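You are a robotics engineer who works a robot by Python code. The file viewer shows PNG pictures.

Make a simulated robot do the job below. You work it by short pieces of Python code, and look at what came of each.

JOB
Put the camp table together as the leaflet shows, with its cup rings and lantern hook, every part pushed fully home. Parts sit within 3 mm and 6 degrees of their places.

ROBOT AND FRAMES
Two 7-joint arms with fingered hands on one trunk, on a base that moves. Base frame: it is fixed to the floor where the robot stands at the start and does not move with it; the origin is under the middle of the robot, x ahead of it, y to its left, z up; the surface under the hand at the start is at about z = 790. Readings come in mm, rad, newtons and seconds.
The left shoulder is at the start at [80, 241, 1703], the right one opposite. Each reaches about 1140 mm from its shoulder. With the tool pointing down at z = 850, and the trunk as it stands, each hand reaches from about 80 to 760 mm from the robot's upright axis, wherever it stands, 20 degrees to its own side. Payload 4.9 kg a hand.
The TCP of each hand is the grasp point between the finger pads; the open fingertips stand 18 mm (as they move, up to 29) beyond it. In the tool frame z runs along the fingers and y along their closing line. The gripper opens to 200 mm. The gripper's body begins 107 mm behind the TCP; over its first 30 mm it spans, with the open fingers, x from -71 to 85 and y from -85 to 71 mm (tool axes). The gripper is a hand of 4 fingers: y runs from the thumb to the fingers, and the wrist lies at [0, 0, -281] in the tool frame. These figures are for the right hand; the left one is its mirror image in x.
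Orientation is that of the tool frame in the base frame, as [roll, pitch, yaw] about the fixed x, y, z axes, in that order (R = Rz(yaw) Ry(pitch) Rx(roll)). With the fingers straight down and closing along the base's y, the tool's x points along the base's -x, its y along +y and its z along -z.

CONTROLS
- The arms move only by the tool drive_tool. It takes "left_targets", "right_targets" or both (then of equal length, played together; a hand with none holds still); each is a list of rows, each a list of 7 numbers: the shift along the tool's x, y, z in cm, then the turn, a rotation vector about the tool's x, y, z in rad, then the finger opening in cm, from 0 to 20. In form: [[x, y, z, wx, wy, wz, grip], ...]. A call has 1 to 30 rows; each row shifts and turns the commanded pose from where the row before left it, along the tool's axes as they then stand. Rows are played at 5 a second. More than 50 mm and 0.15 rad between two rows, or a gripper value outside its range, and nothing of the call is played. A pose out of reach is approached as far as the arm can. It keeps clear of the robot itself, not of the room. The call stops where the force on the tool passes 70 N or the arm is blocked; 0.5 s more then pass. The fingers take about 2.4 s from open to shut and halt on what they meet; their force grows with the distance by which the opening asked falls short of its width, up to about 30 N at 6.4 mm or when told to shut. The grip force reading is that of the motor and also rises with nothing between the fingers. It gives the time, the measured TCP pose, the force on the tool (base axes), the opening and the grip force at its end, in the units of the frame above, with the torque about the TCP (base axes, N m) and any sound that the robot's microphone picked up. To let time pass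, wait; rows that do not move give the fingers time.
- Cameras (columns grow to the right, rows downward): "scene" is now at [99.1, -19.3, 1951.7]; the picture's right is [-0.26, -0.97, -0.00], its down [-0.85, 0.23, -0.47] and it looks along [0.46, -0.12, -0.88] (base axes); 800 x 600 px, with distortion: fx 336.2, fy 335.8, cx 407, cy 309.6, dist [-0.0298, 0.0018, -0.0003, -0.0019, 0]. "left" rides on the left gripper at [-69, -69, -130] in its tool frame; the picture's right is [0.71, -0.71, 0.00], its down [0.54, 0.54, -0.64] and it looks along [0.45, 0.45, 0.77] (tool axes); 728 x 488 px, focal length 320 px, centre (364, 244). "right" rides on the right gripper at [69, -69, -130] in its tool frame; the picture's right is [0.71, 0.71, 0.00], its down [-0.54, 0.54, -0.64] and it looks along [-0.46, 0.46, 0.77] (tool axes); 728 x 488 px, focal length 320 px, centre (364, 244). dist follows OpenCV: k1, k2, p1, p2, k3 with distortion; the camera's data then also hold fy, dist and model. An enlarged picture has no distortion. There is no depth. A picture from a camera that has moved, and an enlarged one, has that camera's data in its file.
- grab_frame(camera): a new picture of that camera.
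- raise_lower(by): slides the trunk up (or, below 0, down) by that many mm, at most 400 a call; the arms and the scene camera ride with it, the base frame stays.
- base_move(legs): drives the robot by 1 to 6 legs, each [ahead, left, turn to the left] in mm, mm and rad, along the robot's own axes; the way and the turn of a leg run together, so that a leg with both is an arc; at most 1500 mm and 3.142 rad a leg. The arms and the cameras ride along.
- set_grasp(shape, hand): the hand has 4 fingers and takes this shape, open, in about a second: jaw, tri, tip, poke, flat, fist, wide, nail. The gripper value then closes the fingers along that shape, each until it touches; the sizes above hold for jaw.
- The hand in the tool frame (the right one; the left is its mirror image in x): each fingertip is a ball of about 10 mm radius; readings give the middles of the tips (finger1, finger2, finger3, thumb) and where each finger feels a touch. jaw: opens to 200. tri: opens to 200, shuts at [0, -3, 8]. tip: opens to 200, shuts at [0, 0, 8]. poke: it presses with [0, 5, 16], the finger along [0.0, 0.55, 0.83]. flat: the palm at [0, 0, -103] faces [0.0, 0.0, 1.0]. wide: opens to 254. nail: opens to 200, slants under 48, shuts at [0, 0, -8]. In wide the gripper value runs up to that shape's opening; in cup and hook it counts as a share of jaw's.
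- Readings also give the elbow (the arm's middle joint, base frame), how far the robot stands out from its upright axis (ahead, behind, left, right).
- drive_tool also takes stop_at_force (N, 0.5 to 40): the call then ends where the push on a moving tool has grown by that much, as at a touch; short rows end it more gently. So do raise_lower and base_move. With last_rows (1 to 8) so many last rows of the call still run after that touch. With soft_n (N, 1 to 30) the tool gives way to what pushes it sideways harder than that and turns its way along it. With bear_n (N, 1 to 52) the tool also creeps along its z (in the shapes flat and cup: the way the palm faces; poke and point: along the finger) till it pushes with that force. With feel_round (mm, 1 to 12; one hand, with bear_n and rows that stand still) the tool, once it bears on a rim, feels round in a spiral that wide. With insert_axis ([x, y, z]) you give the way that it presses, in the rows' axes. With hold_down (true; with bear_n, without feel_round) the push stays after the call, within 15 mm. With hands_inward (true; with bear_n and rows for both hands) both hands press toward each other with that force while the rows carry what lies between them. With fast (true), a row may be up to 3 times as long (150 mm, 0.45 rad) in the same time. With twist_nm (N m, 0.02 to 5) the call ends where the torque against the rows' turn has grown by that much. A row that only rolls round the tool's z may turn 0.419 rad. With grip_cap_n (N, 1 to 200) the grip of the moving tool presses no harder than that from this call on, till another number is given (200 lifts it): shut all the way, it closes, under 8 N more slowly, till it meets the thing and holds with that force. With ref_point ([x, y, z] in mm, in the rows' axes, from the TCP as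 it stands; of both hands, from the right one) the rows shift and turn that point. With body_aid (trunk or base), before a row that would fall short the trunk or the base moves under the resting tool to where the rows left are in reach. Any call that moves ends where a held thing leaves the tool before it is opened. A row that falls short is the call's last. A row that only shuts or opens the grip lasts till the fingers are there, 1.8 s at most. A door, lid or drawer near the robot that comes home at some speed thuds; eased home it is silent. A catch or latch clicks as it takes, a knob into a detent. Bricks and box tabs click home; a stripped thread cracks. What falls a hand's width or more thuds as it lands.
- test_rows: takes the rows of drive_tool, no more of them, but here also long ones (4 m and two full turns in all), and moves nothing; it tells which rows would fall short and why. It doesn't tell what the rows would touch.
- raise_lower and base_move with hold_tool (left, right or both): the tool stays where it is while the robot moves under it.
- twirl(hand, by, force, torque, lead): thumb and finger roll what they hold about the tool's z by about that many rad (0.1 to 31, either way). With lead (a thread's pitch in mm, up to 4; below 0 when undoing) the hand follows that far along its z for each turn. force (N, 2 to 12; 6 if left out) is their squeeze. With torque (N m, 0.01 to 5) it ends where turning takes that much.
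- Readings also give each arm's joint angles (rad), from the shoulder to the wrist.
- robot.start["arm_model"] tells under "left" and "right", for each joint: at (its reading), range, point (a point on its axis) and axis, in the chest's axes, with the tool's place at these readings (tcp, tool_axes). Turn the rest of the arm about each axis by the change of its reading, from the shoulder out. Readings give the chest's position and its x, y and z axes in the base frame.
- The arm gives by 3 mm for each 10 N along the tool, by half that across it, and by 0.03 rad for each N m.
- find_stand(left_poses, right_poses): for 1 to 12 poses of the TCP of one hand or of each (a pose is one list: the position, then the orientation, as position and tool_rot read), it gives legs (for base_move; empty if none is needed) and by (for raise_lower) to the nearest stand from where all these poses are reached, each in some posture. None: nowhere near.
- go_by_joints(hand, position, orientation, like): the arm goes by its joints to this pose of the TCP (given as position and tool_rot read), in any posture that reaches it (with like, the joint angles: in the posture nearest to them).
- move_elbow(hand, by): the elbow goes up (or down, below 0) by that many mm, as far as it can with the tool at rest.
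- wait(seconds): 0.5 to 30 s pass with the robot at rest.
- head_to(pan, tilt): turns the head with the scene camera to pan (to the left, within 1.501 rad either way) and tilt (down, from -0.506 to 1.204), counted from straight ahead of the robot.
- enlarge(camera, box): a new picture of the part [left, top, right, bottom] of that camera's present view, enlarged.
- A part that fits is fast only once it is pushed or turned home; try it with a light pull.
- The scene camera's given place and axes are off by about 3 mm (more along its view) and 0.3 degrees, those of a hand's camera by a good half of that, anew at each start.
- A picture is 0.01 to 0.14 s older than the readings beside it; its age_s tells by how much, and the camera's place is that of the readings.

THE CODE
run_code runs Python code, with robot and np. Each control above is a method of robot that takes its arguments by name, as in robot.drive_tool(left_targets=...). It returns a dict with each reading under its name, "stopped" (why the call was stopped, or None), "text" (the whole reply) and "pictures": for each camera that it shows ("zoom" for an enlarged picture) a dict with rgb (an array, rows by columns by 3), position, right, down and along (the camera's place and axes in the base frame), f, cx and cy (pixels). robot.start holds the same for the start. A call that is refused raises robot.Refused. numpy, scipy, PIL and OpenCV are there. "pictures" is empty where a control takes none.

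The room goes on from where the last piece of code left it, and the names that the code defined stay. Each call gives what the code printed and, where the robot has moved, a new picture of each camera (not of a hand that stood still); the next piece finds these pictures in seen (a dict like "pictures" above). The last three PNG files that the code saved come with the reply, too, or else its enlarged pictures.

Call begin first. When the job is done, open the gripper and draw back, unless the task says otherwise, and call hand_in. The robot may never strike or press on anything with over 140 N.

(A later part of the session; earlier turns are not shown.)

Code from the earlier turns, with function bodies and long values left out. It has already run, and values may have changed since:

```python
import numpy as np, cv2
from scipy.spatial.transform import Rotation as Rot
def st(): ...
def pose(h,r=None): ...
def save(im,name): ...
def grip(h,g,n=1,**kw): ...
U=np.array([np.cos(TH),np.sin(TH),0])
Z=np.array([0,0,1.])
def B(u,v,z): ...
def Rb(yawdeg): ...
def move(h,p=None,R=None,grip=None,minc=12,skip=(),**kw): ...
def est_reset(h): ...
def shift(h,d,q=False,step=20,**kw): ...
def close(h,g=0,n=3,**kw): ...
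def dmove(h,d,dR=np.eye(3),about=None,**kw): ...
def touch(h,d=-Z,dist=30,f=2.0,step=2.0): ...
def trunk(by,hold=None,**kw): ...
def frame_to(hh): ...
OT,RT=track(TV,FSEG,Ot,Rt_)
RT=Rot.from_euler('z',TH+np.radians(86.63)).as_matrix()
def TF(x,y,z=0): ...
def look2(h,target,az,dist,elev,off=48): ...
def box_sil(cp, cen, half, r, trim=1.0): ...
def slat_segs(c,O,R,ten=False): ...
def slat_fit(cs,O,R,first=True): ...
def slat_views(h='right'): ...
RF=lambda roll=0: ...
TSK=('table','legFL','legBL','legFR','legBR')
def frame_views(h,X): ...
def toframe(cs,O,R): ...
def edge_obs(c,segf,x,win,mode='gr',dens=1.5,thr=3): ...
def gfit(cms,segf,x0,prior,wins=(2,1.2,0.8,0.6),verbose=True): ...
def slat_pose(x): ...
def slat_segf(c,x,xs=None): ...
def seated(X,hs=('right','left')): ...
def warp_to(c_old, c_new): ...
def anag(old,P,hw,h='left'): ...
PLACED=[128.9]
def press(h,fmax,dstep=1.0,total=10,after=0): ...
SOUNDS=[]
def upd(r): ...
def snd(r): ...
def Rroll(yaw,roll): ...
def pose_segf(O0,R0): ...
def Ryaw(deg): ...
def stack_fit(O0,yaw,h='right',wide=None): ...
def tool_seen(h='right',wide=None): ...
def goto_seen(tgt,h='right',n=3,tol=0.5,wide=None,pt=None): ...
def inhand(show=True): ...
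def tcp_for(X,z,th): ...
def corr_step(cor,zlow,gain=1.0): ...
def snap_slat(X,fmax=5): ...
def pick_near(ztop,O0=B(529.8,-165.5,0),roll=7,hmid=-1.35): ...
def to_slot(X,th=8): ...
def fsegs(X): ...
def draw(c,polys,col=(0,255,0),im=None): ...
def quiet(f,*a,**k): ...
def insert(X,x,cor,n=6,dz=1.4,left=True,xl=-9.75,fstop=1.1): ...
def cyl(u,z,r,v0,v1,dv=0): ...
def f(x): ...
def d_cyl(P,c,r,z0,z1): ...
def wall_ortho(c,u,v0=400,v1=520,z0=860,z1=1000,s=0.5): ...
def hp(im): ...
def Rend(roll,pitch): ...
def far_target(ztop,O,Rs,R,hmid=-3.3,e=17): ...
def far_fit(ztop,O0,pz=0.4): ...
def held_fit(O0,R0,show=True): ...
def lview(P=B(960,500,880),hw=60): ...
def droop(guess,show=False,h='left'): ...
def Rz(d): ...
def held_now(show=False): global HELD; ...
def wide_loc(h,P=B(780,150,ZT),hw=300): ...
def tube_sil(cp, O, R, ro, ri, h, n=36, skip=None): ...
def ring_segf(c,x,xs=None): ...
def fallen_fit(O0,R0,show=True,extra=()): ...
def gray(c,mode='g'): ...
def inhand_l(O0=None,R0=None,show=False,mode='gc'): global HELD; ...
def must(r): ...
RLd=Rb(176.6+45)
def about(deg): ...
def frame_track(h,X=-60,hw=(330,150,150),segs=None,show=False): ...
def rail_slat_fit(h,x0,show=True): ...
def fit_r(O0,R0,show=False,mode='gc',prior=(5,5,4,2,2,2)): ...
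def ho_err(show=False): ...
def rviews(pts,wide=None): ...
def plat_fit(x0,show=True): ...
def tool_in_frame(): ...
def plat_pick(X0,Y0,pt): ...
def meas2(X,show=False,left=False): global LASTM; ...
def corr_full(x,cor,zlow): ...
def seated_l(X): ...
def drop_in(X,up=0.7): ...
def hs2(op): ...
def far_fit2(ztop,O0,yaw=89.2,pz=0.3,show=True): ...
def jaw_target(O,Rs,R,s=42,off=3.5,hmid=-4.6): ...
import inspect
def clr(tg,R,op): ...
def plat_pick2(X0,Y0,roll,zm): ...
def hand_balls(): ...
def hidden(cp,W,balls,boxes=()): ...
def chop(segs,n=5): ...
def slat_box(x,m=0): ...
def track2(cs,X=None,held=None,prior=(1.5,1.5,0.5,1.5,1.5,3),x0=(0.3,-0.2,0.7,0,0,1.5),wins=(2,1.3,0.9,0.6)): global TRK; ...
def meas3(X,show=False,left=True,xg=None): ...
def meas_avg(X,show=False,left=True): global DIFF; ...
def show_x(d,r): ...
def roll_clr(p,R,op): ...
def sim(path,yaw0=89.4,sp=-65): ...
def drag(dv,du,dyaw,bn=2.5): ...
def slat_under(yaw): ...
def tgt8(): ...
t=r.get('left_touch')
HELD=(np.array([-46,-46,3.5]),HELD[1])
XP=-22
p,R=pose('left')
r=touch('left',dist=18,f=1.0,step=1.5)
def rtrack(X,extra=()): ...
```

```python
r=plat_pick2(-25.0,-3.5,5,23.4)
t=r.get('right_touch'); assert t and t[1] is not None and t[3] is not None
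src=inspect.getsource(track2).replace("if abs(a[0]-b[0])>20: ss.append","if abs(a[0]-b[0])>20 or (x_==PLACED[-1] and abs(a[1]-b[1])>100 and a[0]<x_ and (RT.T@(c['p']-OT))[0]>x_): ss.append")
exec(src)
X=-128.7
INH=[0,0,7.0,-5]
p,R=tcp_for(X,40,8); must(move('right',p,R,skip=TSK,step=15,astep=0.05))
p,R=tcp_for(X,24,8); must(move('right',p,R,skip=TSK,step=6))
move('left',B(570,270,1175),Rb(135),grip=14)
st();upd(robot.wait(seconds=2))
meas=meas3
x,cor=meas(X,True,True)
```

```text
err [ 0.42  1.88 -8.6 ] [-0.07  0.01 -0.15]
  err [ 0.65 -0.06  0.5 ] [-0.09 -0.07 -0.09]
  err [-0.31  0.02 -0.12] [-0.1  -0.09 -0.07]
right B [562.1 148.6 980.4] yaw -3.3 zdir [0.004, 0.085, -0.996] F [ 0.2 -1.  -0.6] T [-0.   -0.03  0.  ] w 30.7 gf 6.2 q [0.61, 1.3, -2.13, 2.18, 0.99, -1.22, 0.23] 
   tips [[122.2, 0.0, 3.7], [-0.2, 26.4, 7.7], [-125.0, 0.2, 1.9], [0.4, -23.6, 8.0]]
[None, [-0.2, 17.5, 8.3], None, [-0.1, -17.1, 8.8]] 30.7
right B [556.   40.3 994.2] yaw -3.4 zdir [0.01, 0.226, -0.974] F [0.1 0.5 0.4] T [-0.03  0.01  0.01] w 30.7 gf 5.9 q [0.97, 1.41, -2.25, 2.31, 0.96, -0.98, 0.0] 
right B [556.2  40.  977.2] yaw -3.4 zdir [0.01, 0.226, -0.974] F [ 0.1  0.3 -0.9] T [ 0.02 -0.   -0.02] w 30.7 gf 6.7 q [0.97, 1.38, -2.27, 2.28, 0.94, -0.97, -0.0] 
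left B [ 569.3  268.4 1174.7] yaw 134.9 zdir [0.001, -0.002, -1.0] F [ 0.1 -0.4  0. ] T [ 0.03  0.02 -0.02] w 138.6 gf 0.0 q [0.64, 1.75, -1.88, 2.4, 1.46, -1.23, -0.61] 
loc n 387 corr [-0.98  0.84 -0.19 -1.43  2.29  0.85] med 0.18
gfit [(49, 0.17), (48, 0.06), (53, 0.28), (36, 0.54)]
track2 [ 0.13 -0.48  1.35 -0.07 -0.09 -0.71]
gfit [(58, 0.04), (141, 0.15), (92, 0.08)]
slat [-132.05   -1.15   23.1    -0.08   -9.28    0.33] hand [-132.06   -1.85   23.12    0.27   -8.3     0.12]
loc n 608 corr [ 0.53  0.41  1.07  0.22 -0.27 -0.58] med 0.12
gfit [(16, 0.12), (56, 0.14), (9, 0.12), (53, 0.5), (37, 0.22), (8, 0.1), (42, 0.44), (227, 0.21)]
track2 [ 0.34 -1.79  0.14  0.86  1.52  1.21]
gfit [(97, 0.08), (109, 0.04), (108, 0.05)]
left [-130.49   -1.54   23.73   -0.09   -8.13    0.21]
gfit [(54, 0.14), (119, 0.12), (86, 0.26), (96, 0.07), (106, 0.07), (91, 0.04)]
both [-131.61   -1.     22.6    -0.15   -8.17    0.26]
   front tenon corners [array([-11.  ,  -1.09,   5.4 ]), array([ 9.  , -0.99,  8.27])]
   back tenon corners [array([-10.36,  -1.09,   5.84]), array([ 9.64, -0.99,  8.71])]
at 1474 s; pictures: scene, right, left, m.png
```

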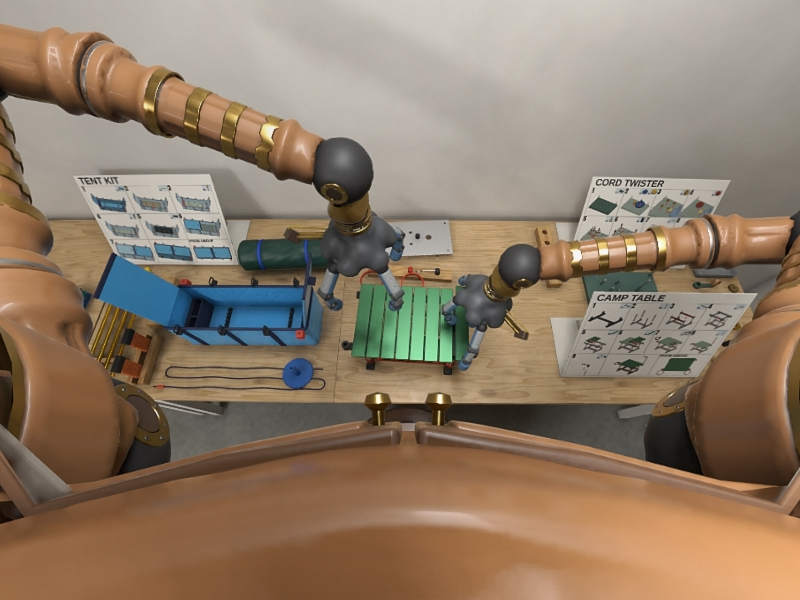

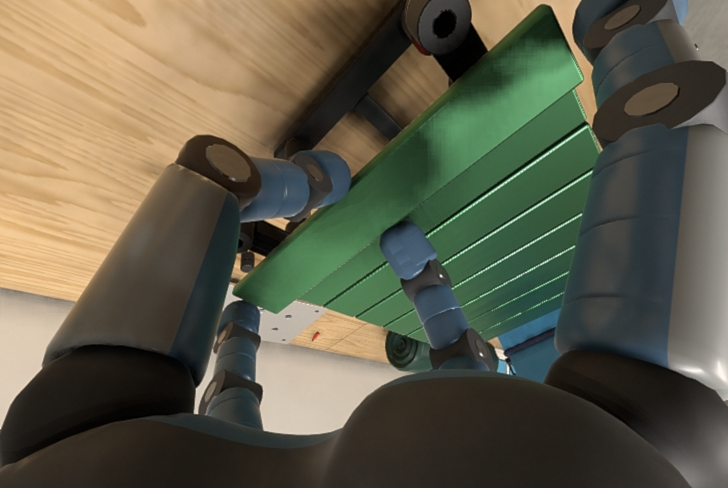

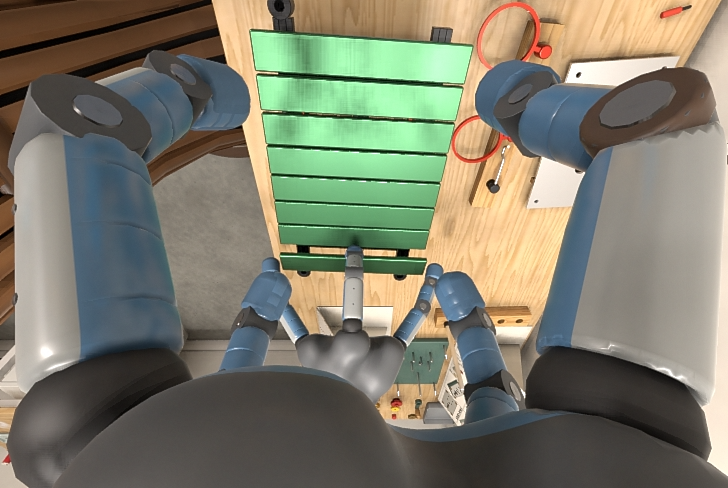

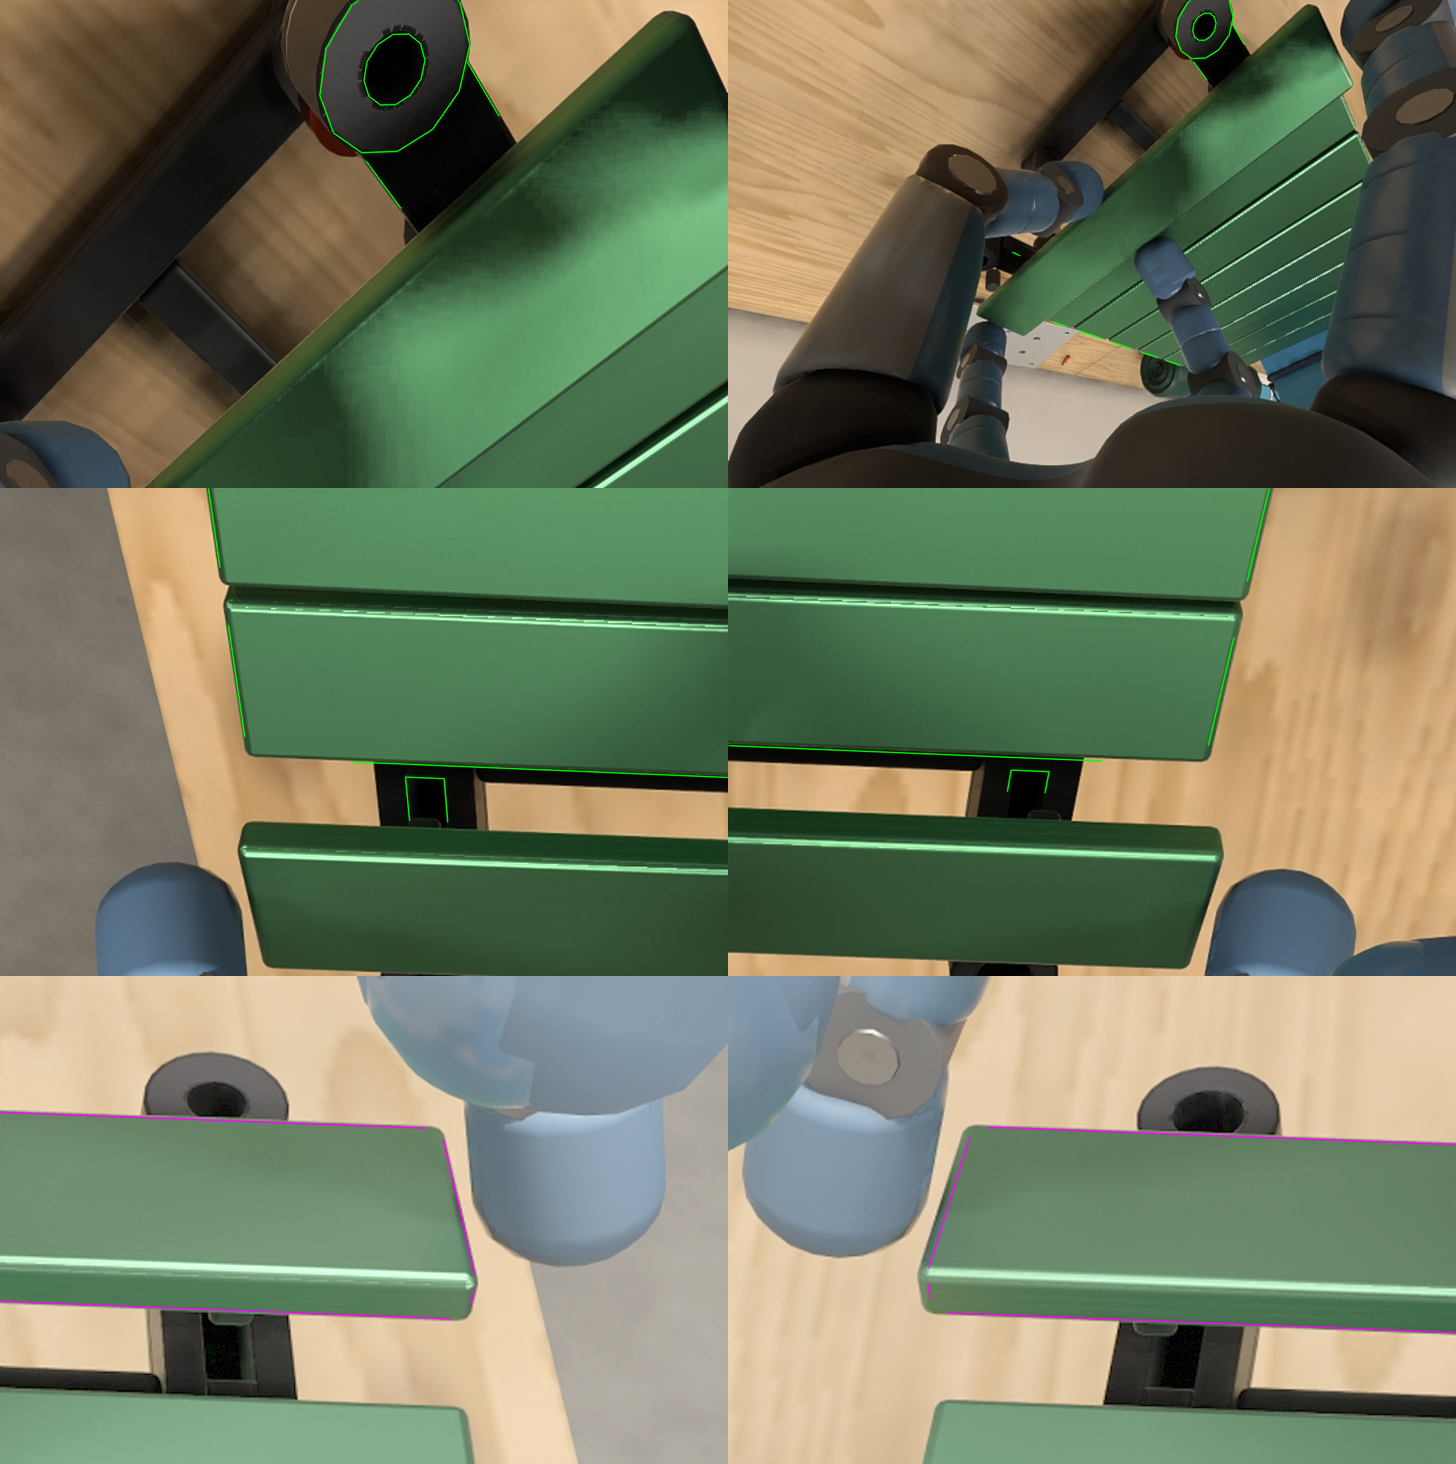

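```python
def track2(cs,X=None,held=None,prior=(1.0,1.0,0.5,1.2,1.2,2),x0=(0.3,-0.2,0.7,-0.7,-0.3,1.5),wins=(2,1.3,0.9,0.6)):
    balls=hand_balls();cms=[]
    boxes=[slat_box([x_,0,7.9,0,0,0],1) for x_ in PLACED];hb=[slat_box(held,2.0)] if held is not None else []
    fs=chop(fsegs(PLACED[0]))
    for c in cs:
        W=np.array([OT+RT@(a+b)/2 for a,b in fs]);k=~hidden(c['p'],W,balls,boxes+hb)
        if k.any(): cms.append((dict(c,segs=np.array(fs)[k]),'g'))
        ss=[];cp=RT.T@(c['p']-OT)
        for x_ in PLACED:
            for a,b in slat_segf(c,np.array([x_,0,7.9,0,0,0.])):
                a,b=RT.T@(a-OT),RT.T@(b-OT)
                if abs(a[0]-b[0])>20: ss.append((a+(b-a)*0.08,b-(b-a)*0.08))
                elif x_==PLACED[-1] and abs(a[1]-b[1])>100 and a[0]<x_ and cp[0]>x_:
                    ss+=[(a,a+(b-a)*0.06),(b,b-(b-a)*0.06)]
        ss=chop(ss)
        if ss:
            W=np.array([OT+RT@(a+b)/2 for a,b in ss]);k=~hidden(c['p'],W,balls,hb)
            if k.any(): cms.append((dict(c,segs=np.array(ss)[k]),'gr'))
    def pf(x): return OT+B(*x[:3])-B(0,0,0),Rot.from_rotvec((B(*x[3:])-B(0,0,0))/1000).as_matrix()@RT
    def sf(c,x,xs=None):
        O_,R_=pf(x);return O_+c['segs']@R_.T
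    x=gfit(cms,sf,np.array(x0,float),prior,wins=wins);print('track2',x)
    O_,R_=pf(x);global TRK;TRK=(cms,[sf(c,x) for c,m in cms])
    return O_,R_
src=inspect.getsource(meas3).replace("(TF(-110,85,0),45),(TF(-110,-85,0),45),(TF(165,74.5,7),40)","(TF(-130,85,0),45),(TF(-130,-85,0),45),(TF(120,100,7),80),(TF(120,-100,7),80)").replace("def meas3","def meas4")
exec(src);meas=meas4
x,cor=meas(X,True,True)
```

```text
loc n 390 corr [-0.97  0.66 -0.12 -1.68  2.18  0.5 ] med 0.19
gfit [(56, 0.12), (48, 0.1), (60, 0.26), (42, 0.5)]
track2 [-0.07 -0.48  1.22 -0.59 -0.42  0.42]
gfit [(58, 0.03), (140, 0.11), (92, 0.06)]
slat [-132.05   -1.17   23.     -0.1    -9.13    0.28] hand [-132.07   -1.87   23.03    0.26   -8.32    0.06]
loc n 597 corr [ 0.35  0.44  1.28  0.38  0.05 -0.3 ] med 0.11
gfit [(37, 0.23), (23, 0.09), (34, 0.27), (24, 0.08), (29, 0.26), (20, 0.04), (12, 0.25), (32, 0.11), (61, 0.44), (174, 0.28)]
track2 [ 0.56 -0.23  0.6  -1.11 -0.15  1.58]
gfit [(97, 0.07), (109, 0.04), (108, 0.04)]
left [-131.83   -1.33   23.23   -0.08   -8.37    0.25]
gfit [(59, 0.07), (139, 0.11), (92, 0.11), (97, 0.04), (107, 0.04), (107, 0.04)]
both [-132.03   -1.24   23.04   -0.09   -8.48    0.26]
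   front tenon corners [array([-11.33,  -1.31,   5.88]), array([ 8.65, -1.21,  8.86])]
   back tenon corners [array([-10.67,  -1.31,   6.17]), array([ 9.31, -1.21,  9.14])]
at 1474 s; pictures: m.png
```

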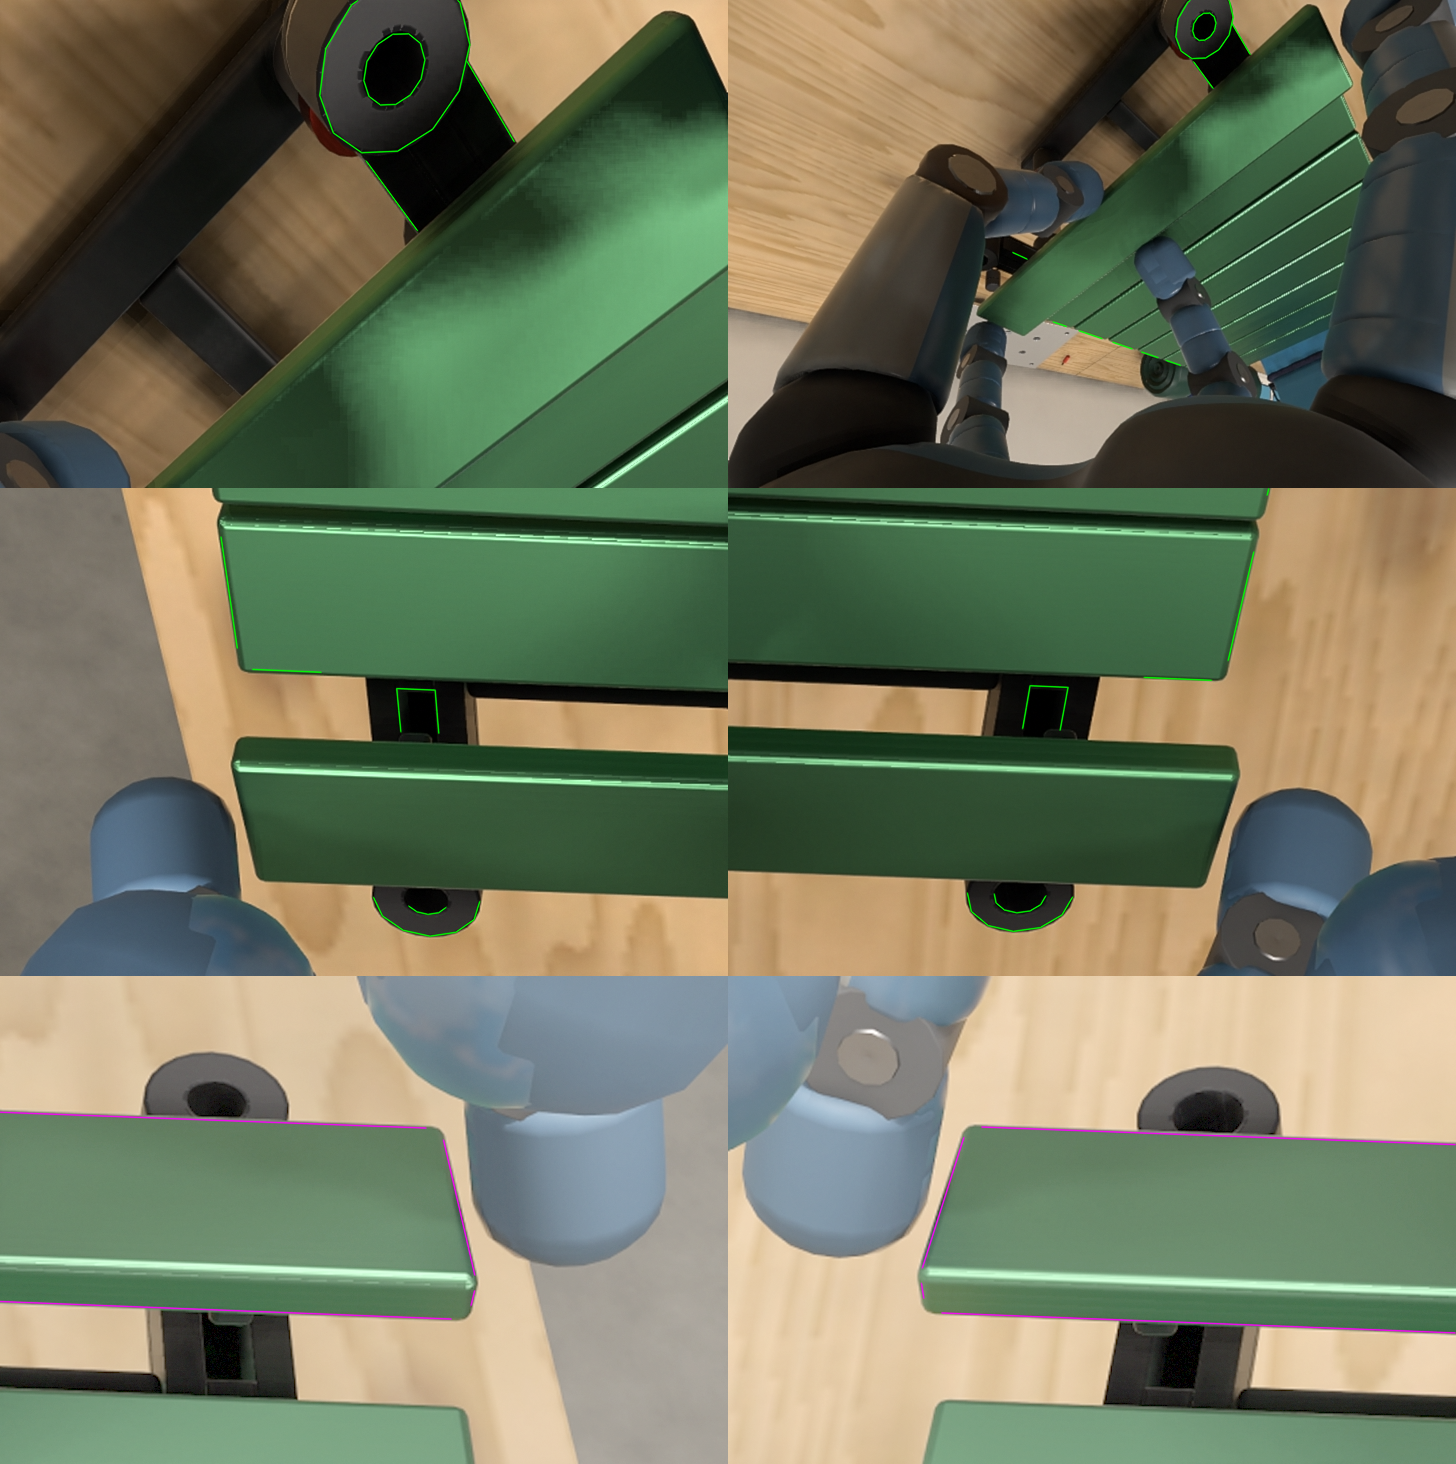

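```python
DIFF=np.zeros(6)
x2=x.copy();x2[5]*=0.6
x,cor=corr_full(x2,cor,4.0)
x2=x.copy();x2[5]*=0.6
x,cor=corr_full(x2,cor,2.0)
print(cor)
ok=abs(cor[:,:,1]).max()<0.7 and abs(cor[:,0,0]+9.8).max()<0.9
print(ok)
if ok:
    x,cor=insert(X,x,cor,n=6,dz=1.1,fstop=0.6,xl=-9.85)
    x,cor=meas(X,True,True)
```

```text
slat [-129.37    0.58   21.5    -0.03   -8.43    0.2 ] low [-8.62  0.54  4.44] [-8.1   0.54  4.54]
slat [-130.75   -0.61   18.8    -0.04   -8.49    0.25] low [-10.03  -0.67   1.69] [-9.41 -0.66  1.86]
[[[-10.03  -0.67   1.69]
  [  9.94  -0.58   4.68]]

 [[ -9.41  -0.66   1.86]
  [ 10.57  -0.58   4.84]]]
True
d [-0.09  0.37 -1.1 ] F [ 0.1 -0.3 -0.3] low [-10.29   0.19   0.18] [-9.64  0.19  0.45] high z [3.15 3.42] roll -8.5
d [ 0.08 -0.24 -1.1 ] F [-0.1  0.1 -0.4] low [-10.1   -0.07  -0.89] [-9.49 -0.07 -0.76] high z [2.05 2.19] roll -8.4
d [-0.04 -0.05 -1.1 ] F [ 0.  -0.4 -0.3] low [-10.68  -0.2   -1.55] [-10.13  -0.2   -1.5 ] high z [1.38 1.43] roll -8.3
d [ 0.39  0.05 -1.1 ] F [-0.1 -0.5 -0.2] low [-10.04   0.34  -2.6 ] [-9.35  0.34 -2.4 ] high z [0.32 0.51] roll -8.3
d [-0.11 -0.34 -1.1 ] F [0.6 0.1 2. ] low [-10.04   0.37  -3.18] [-9.24  0.37 -3.  ] high z [-0.2  -0.02] roll -8.5
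loc n 365 corr [ 0.47  1.05  0.08 -2.39  0.81 -0.08] med 0.16
gfit [(53, 0.19), (52, 0.08), (55, 0.27), (35, 0.55)]
track2 [-0.03 -0.62  1.16 -0.43 -0.32  0.26]
gfit [(58, 0.07), (140, 0.18), (90, 0.07)]
slat [-130.32    0.77   13.57   -0.44  -10.36    0.15] hand [-130.47   -0.17   13.77    0.23   -8.46    0.07]
loc n 585 corr [ 0.58  0.45  1.11  0.26 -0.38 -0.72] med 0.11
gfit [(46, 0.37), (19, 0.12), (47, 0.31), (24, 0.14), (30, 0.35), (20, 0.08), (12, 0.21), (33, 0.09), (73, 0.36), (166, 0.23)]
track2 [ 0.51 -0.12  0.66 -0.79 -0.71  1.11]
gfit [(92, 0.05), (104, 0.06), (104, 0.05)]
left [-130.63    0.45   14.05   -0.22   -8.39    0.55]
gfit [(58, 0.04), (143, 0.19), (92, 0.3), (92, 0.04), (101, 0.04), (107, 0.07)]
both [-130.62    0.38   14.07   -0.04   -8.52    0.36]
   front tenon corners [array([-10.05,   0.31,  -3.04]), array([ 9.93,  0.44, -0.05])]
   back tenon corners [array([-9.12,  0.31, -2.87]), array([10.85,  0.44,  0.12])]
at 1483 s; pictures: scene, right, m.png
```

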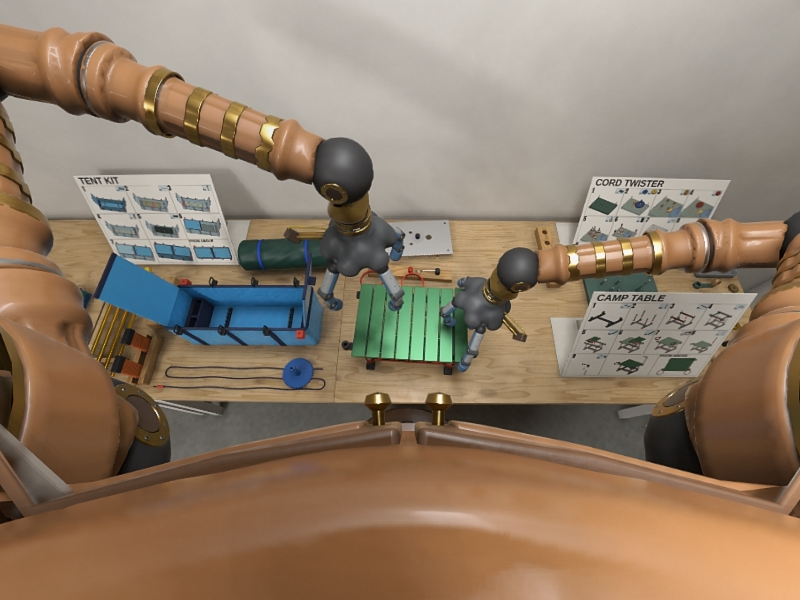

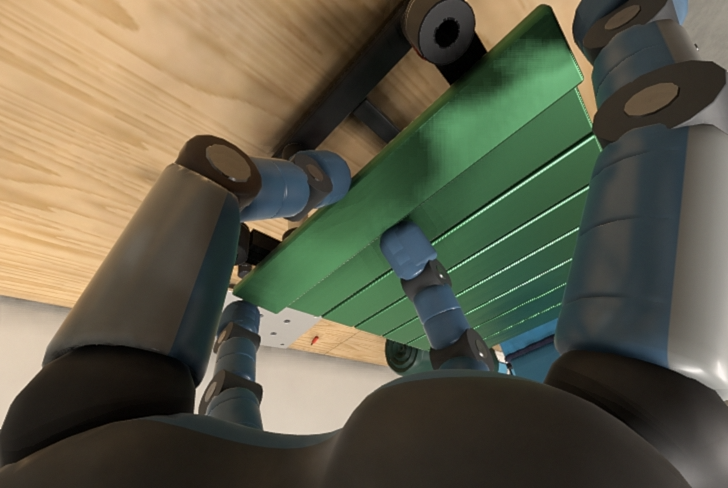

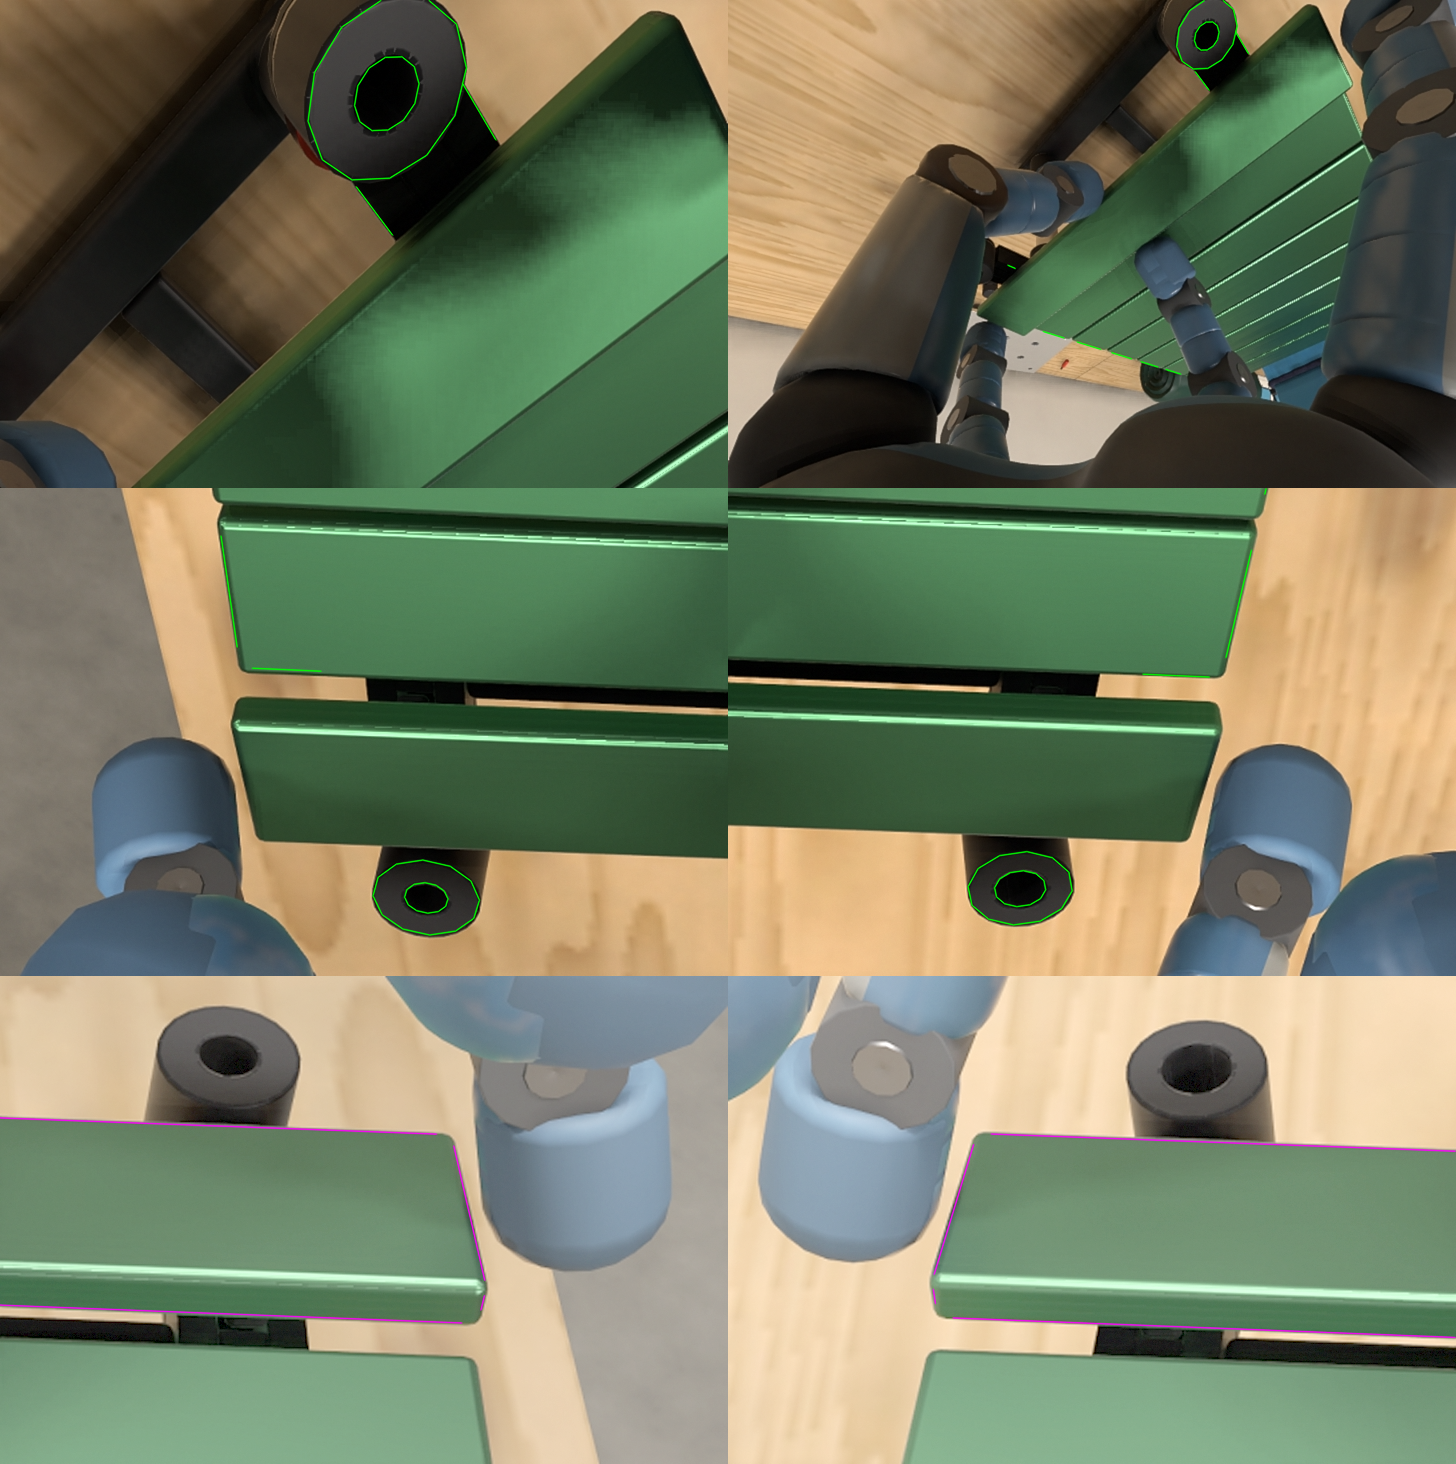

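```python
dmove('right',RT@[-0.15,-0.1,0.6],Rz(-0.25),about=slat_pose(x)[0],q=True);r=st();x,cor=quiet(meas,X);show_x(np.zeros(3),r)
if cor[:,0,2].max()<-1.5:
    close('right',4.0,3);st();seated_l(X)
```

```text
d [0. 0. 0.] F [0.9 0.2 1.5] low [-9.99  0.36 -3.21] [-9.12  0.36 -2.95] roll -8.5 [0. 0. 0.]
right B [554.9  40.6 968.4] yaw -3.4 zdir [0.01, 0.226, -0.974] F [0.1 0.2 0.6] T [ 0.    0.   -0.01] w 41.5 gf 0.1 q [0.97, 1.37, -2.28, 2.27, 0.92, -0.97, -0.0] 
   tips [[144.5, -0.3, -11.5], [0.3, 29.9, 7.3], [-143.9, -0.5, -11.7], [-0.3, -29.4, 7.8]]
at 1486 s; pictures: scene, right, a.png
```

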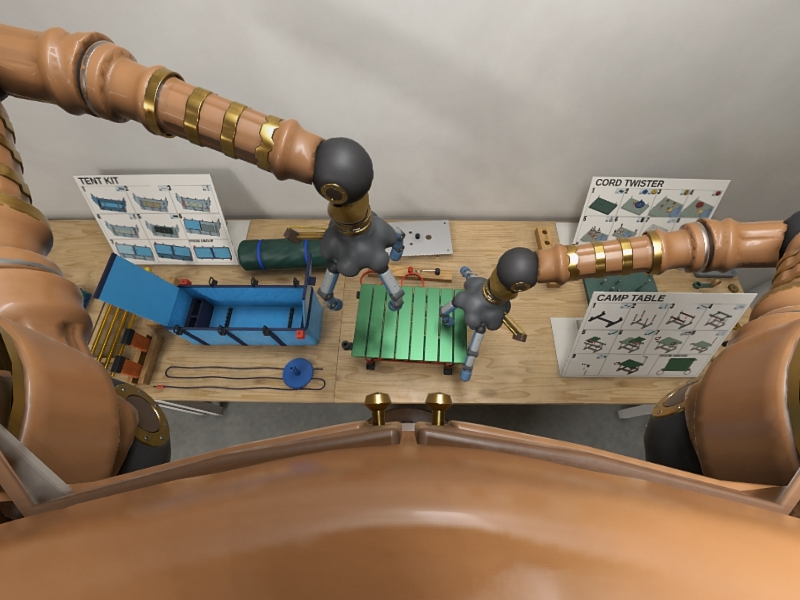

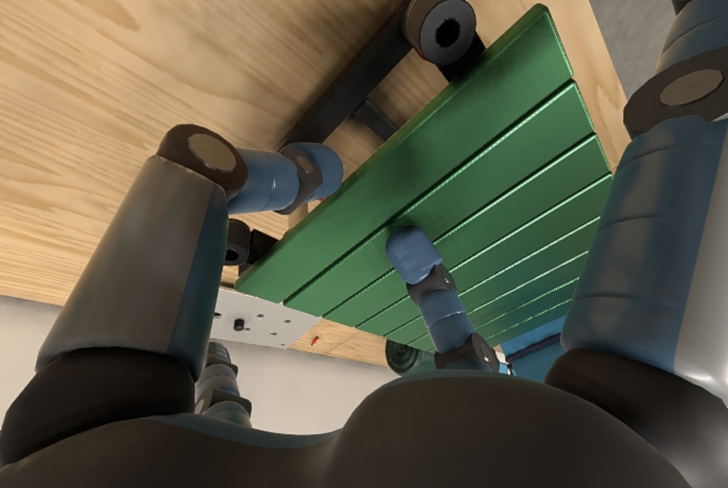

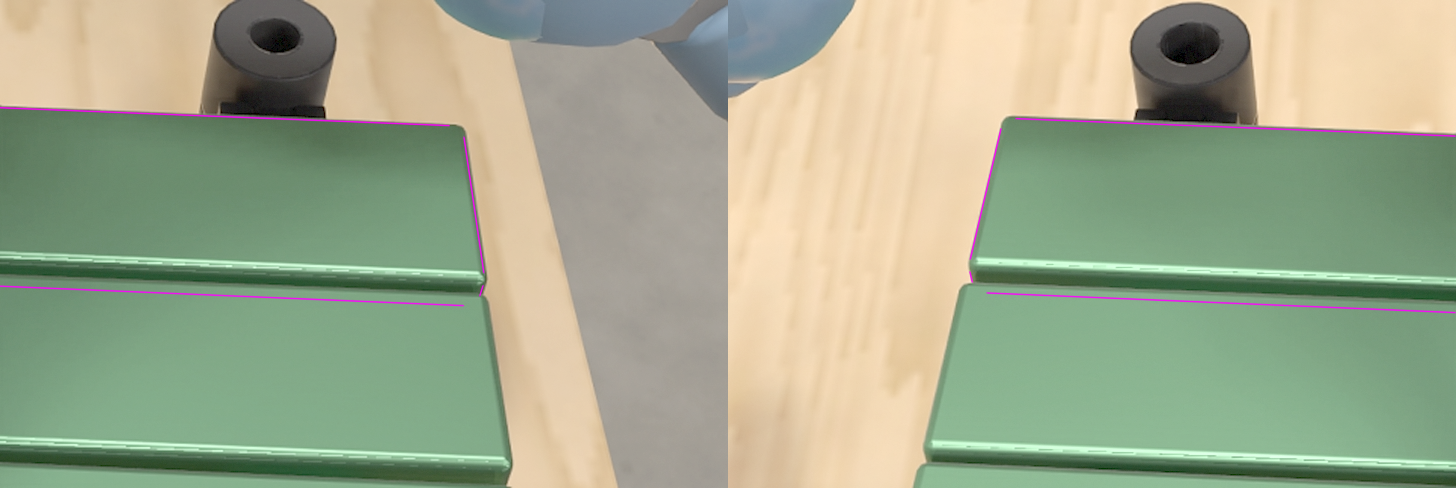

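```python
def snap_slat2(X,fmax=4):
    n0=len(SOUNDS)
    est_reset('right');shift('right',[0,0,30],step=8,q=True)
    move('right',TF(X,0,42),RF(0),grip=0.4,skip=TSK,step=15,astep=0.08);grip('right',0.4,6);st()
    shift('right',[0,0,-10],step=5,q=True)
    r=touch('right',dist=9,f=1.3,step=1.0);print('at',RT.T@(pose('right')[0]-OT))
    if len(SOUNDS)==n0: r=press('right',fmax)
    print('sounds',SOUNDS[n0:])
    est_reset('right');shift('right',[0,0,30],step=10,q=True)
    return any('snap' in s[1] for s in SOUNDS[n0:])
if snap_slat2(X+2): PLACED.append(X)
print(PLACED); print(SOUNDS)
```

```text
right B [552.5  48.1 989.4] yaw -3.8 zdir [0.008, 0.001, -1.0] F [0.8 0.4 0.7] T [ 0.02 -0.01 -0.01] w 14.8 gf 0.1 q [0.77, 1.4, -2.21, 2.29, 0.98, -1.24, 0.18] 
   ## sound 1493.1 heard: snap
right B [553.5  48.  976.3] yaw -3.8 zdir [0.007, 0.001, -1.0] F [ 0.7 -0.5 -0.6] T [-0.01 -0.04  0.01] w 5.1 gf 0.1 q [0.77, 1.37, -2.23, 2.26, 0.96, -1.23, 0.18] STOP:stopped in row 7 (right hand): the force on the tool changed by as much as was asked; the commanded pose now lies on the row's line, as far along as the tool got
at [-125.31    1.37   29.14]
sounds [(1493.1, 'heard: snap')]
[128.9, 92.1, 55.3, 18.5, -18.3, -55.1, -91.9, -128.7]
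[(867.4, 'heard: snap'), (904.2, 'heard: snap'), (944.7, 'heard: snap'), (1170.1, 'heard: snap'), (1259.7, 'heard: snap'), (1367.5, 'heard: snap'), (1493.1, 'heard: snap')]
at 1494 s; pictures: scene, right
```

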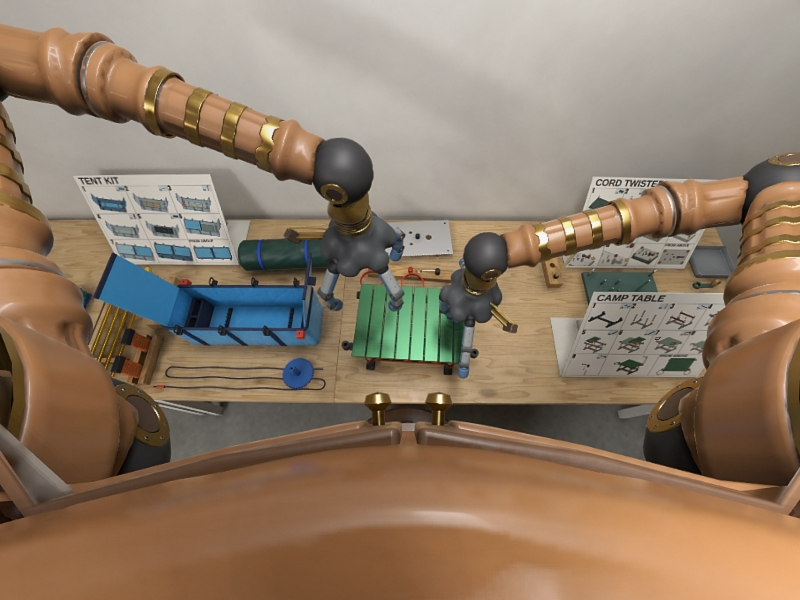

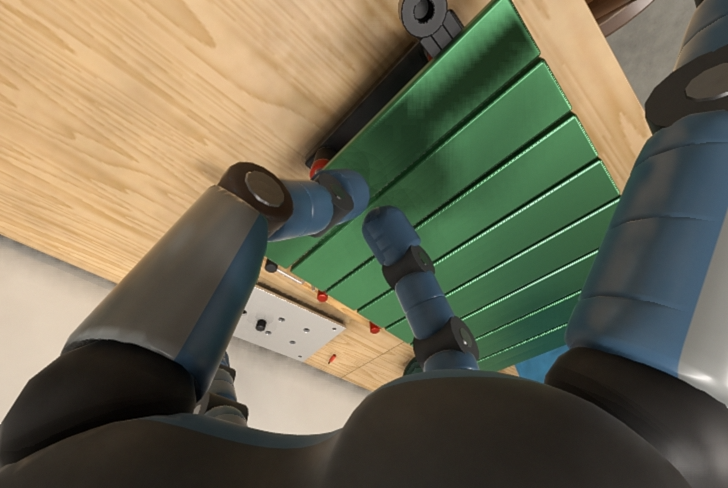

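```python
move('right',TF(X,0,140),RF(0),grip=4.5,skip=TSK)
move('right',B(700,-60,1150),Rb(-3))
move('left',B(600,450,1220),Rb(200))
st()
r=robot.enlarge(camera='scene',box=[555,275,765,390]);a=r['pictures']['zoom']['rgb']
save(a,'a.png')
```

```text
right B [ 555.8   43.8 1084.9] yaw -3.3 zdir [0.002, 0.0, -1.0] F [-0.3  0.   0.1] T [-0.02  0.    0.01] w 42.8 gf 0.1 q [0.8, 1.54, -2.03, 2.42, 1.19, -1.3, 0.17] 
right B [ 700.2  -60.5 1148.4] yaw -3.1 zdir [-0.004, -0.0, -1.0] F [ 0.1 -0.1  0.6] T [-0.02 -0.01  0.01] w 44.4 gf 0.0 q [0.97, 1.7, -1.87, 2.14, 1.52, -1.25, -0.35] 
left B [ 599.3  449.5 1221.3] yaw -160.0 zdir [-0.001, 0.001, -1.0] F [ 0.5 -0.1  1.1] T [-0.    0.01  0.02] w 138.6 gf 0.1 q [1.14, 1.85, -1.79, 2.42, 1.6, -1.22, 0.02] 
at 1500 s; pictures: scene, right, left, a.png
```

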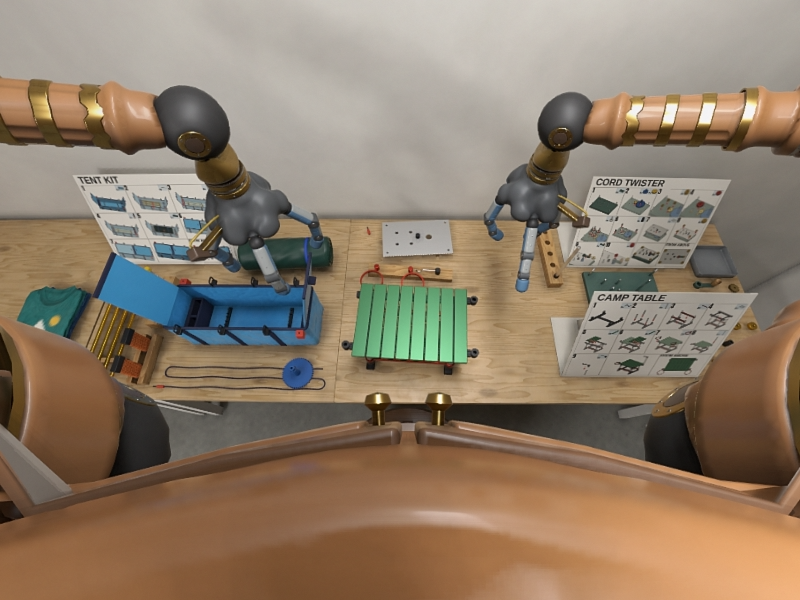

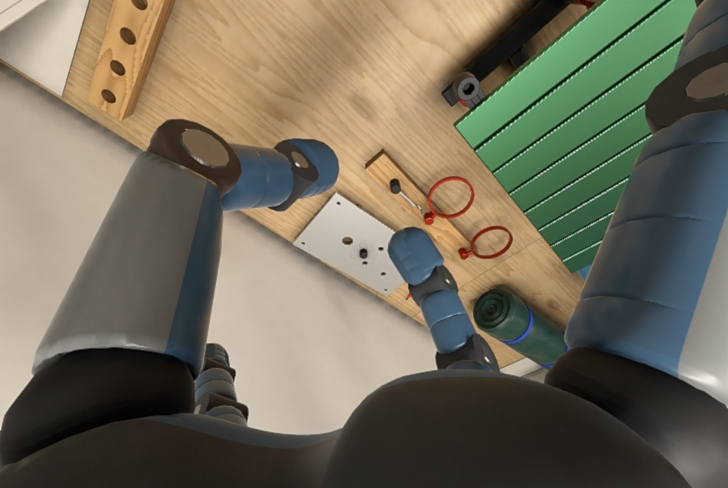

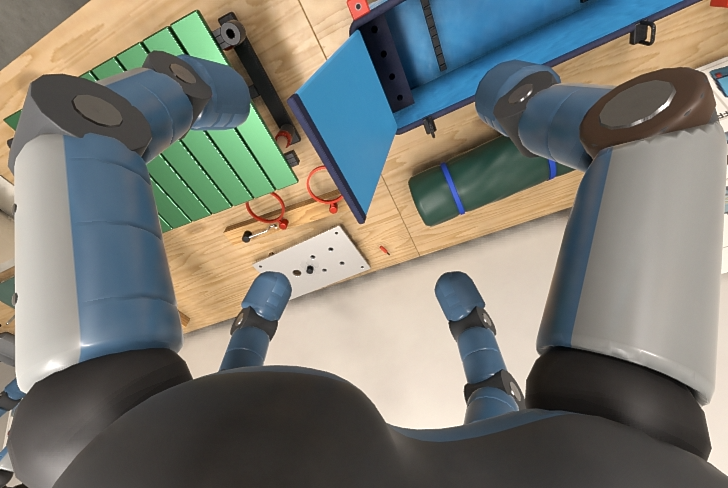

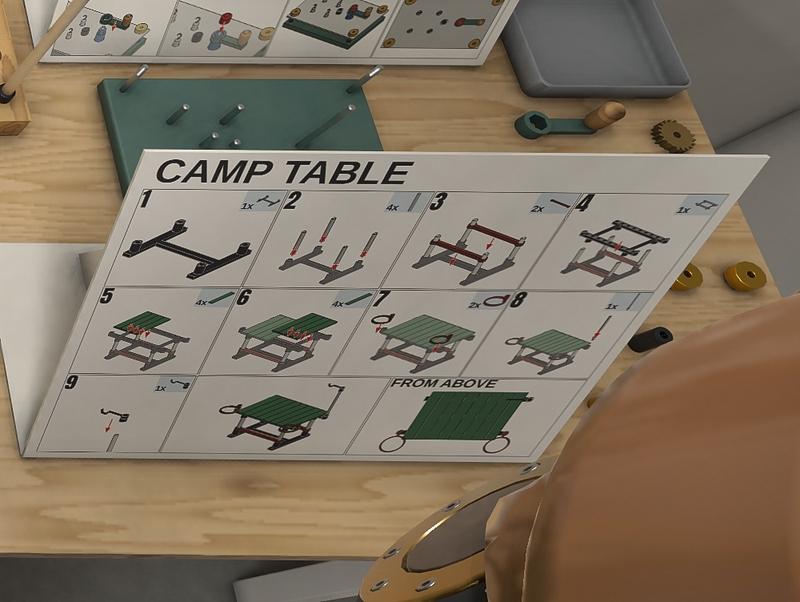

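```python
r=robot.enlarge(camera='scene',box=[635,340,725,385]);b=r['pictures']['zoom']['rgb'];print(b.shape)
save(b,'a.png')
# homography of whole leaflet from the wider zoom
src=np.float32([[143,150],[770,155],[530,462],[22,457]]);dst=np.float32([[0,0],[1600,0],[1600,1130],[0,1130]])
H=cv2.getPerspectiveTransform(src,dst);save(cv2.warpPerspective(a,H,(1600,1130),flags=cv2.INTER_CUBIC),'b.png')
```

```text
(602, 800, 3)
at 1500 s; pictures: a.png, b.png
```

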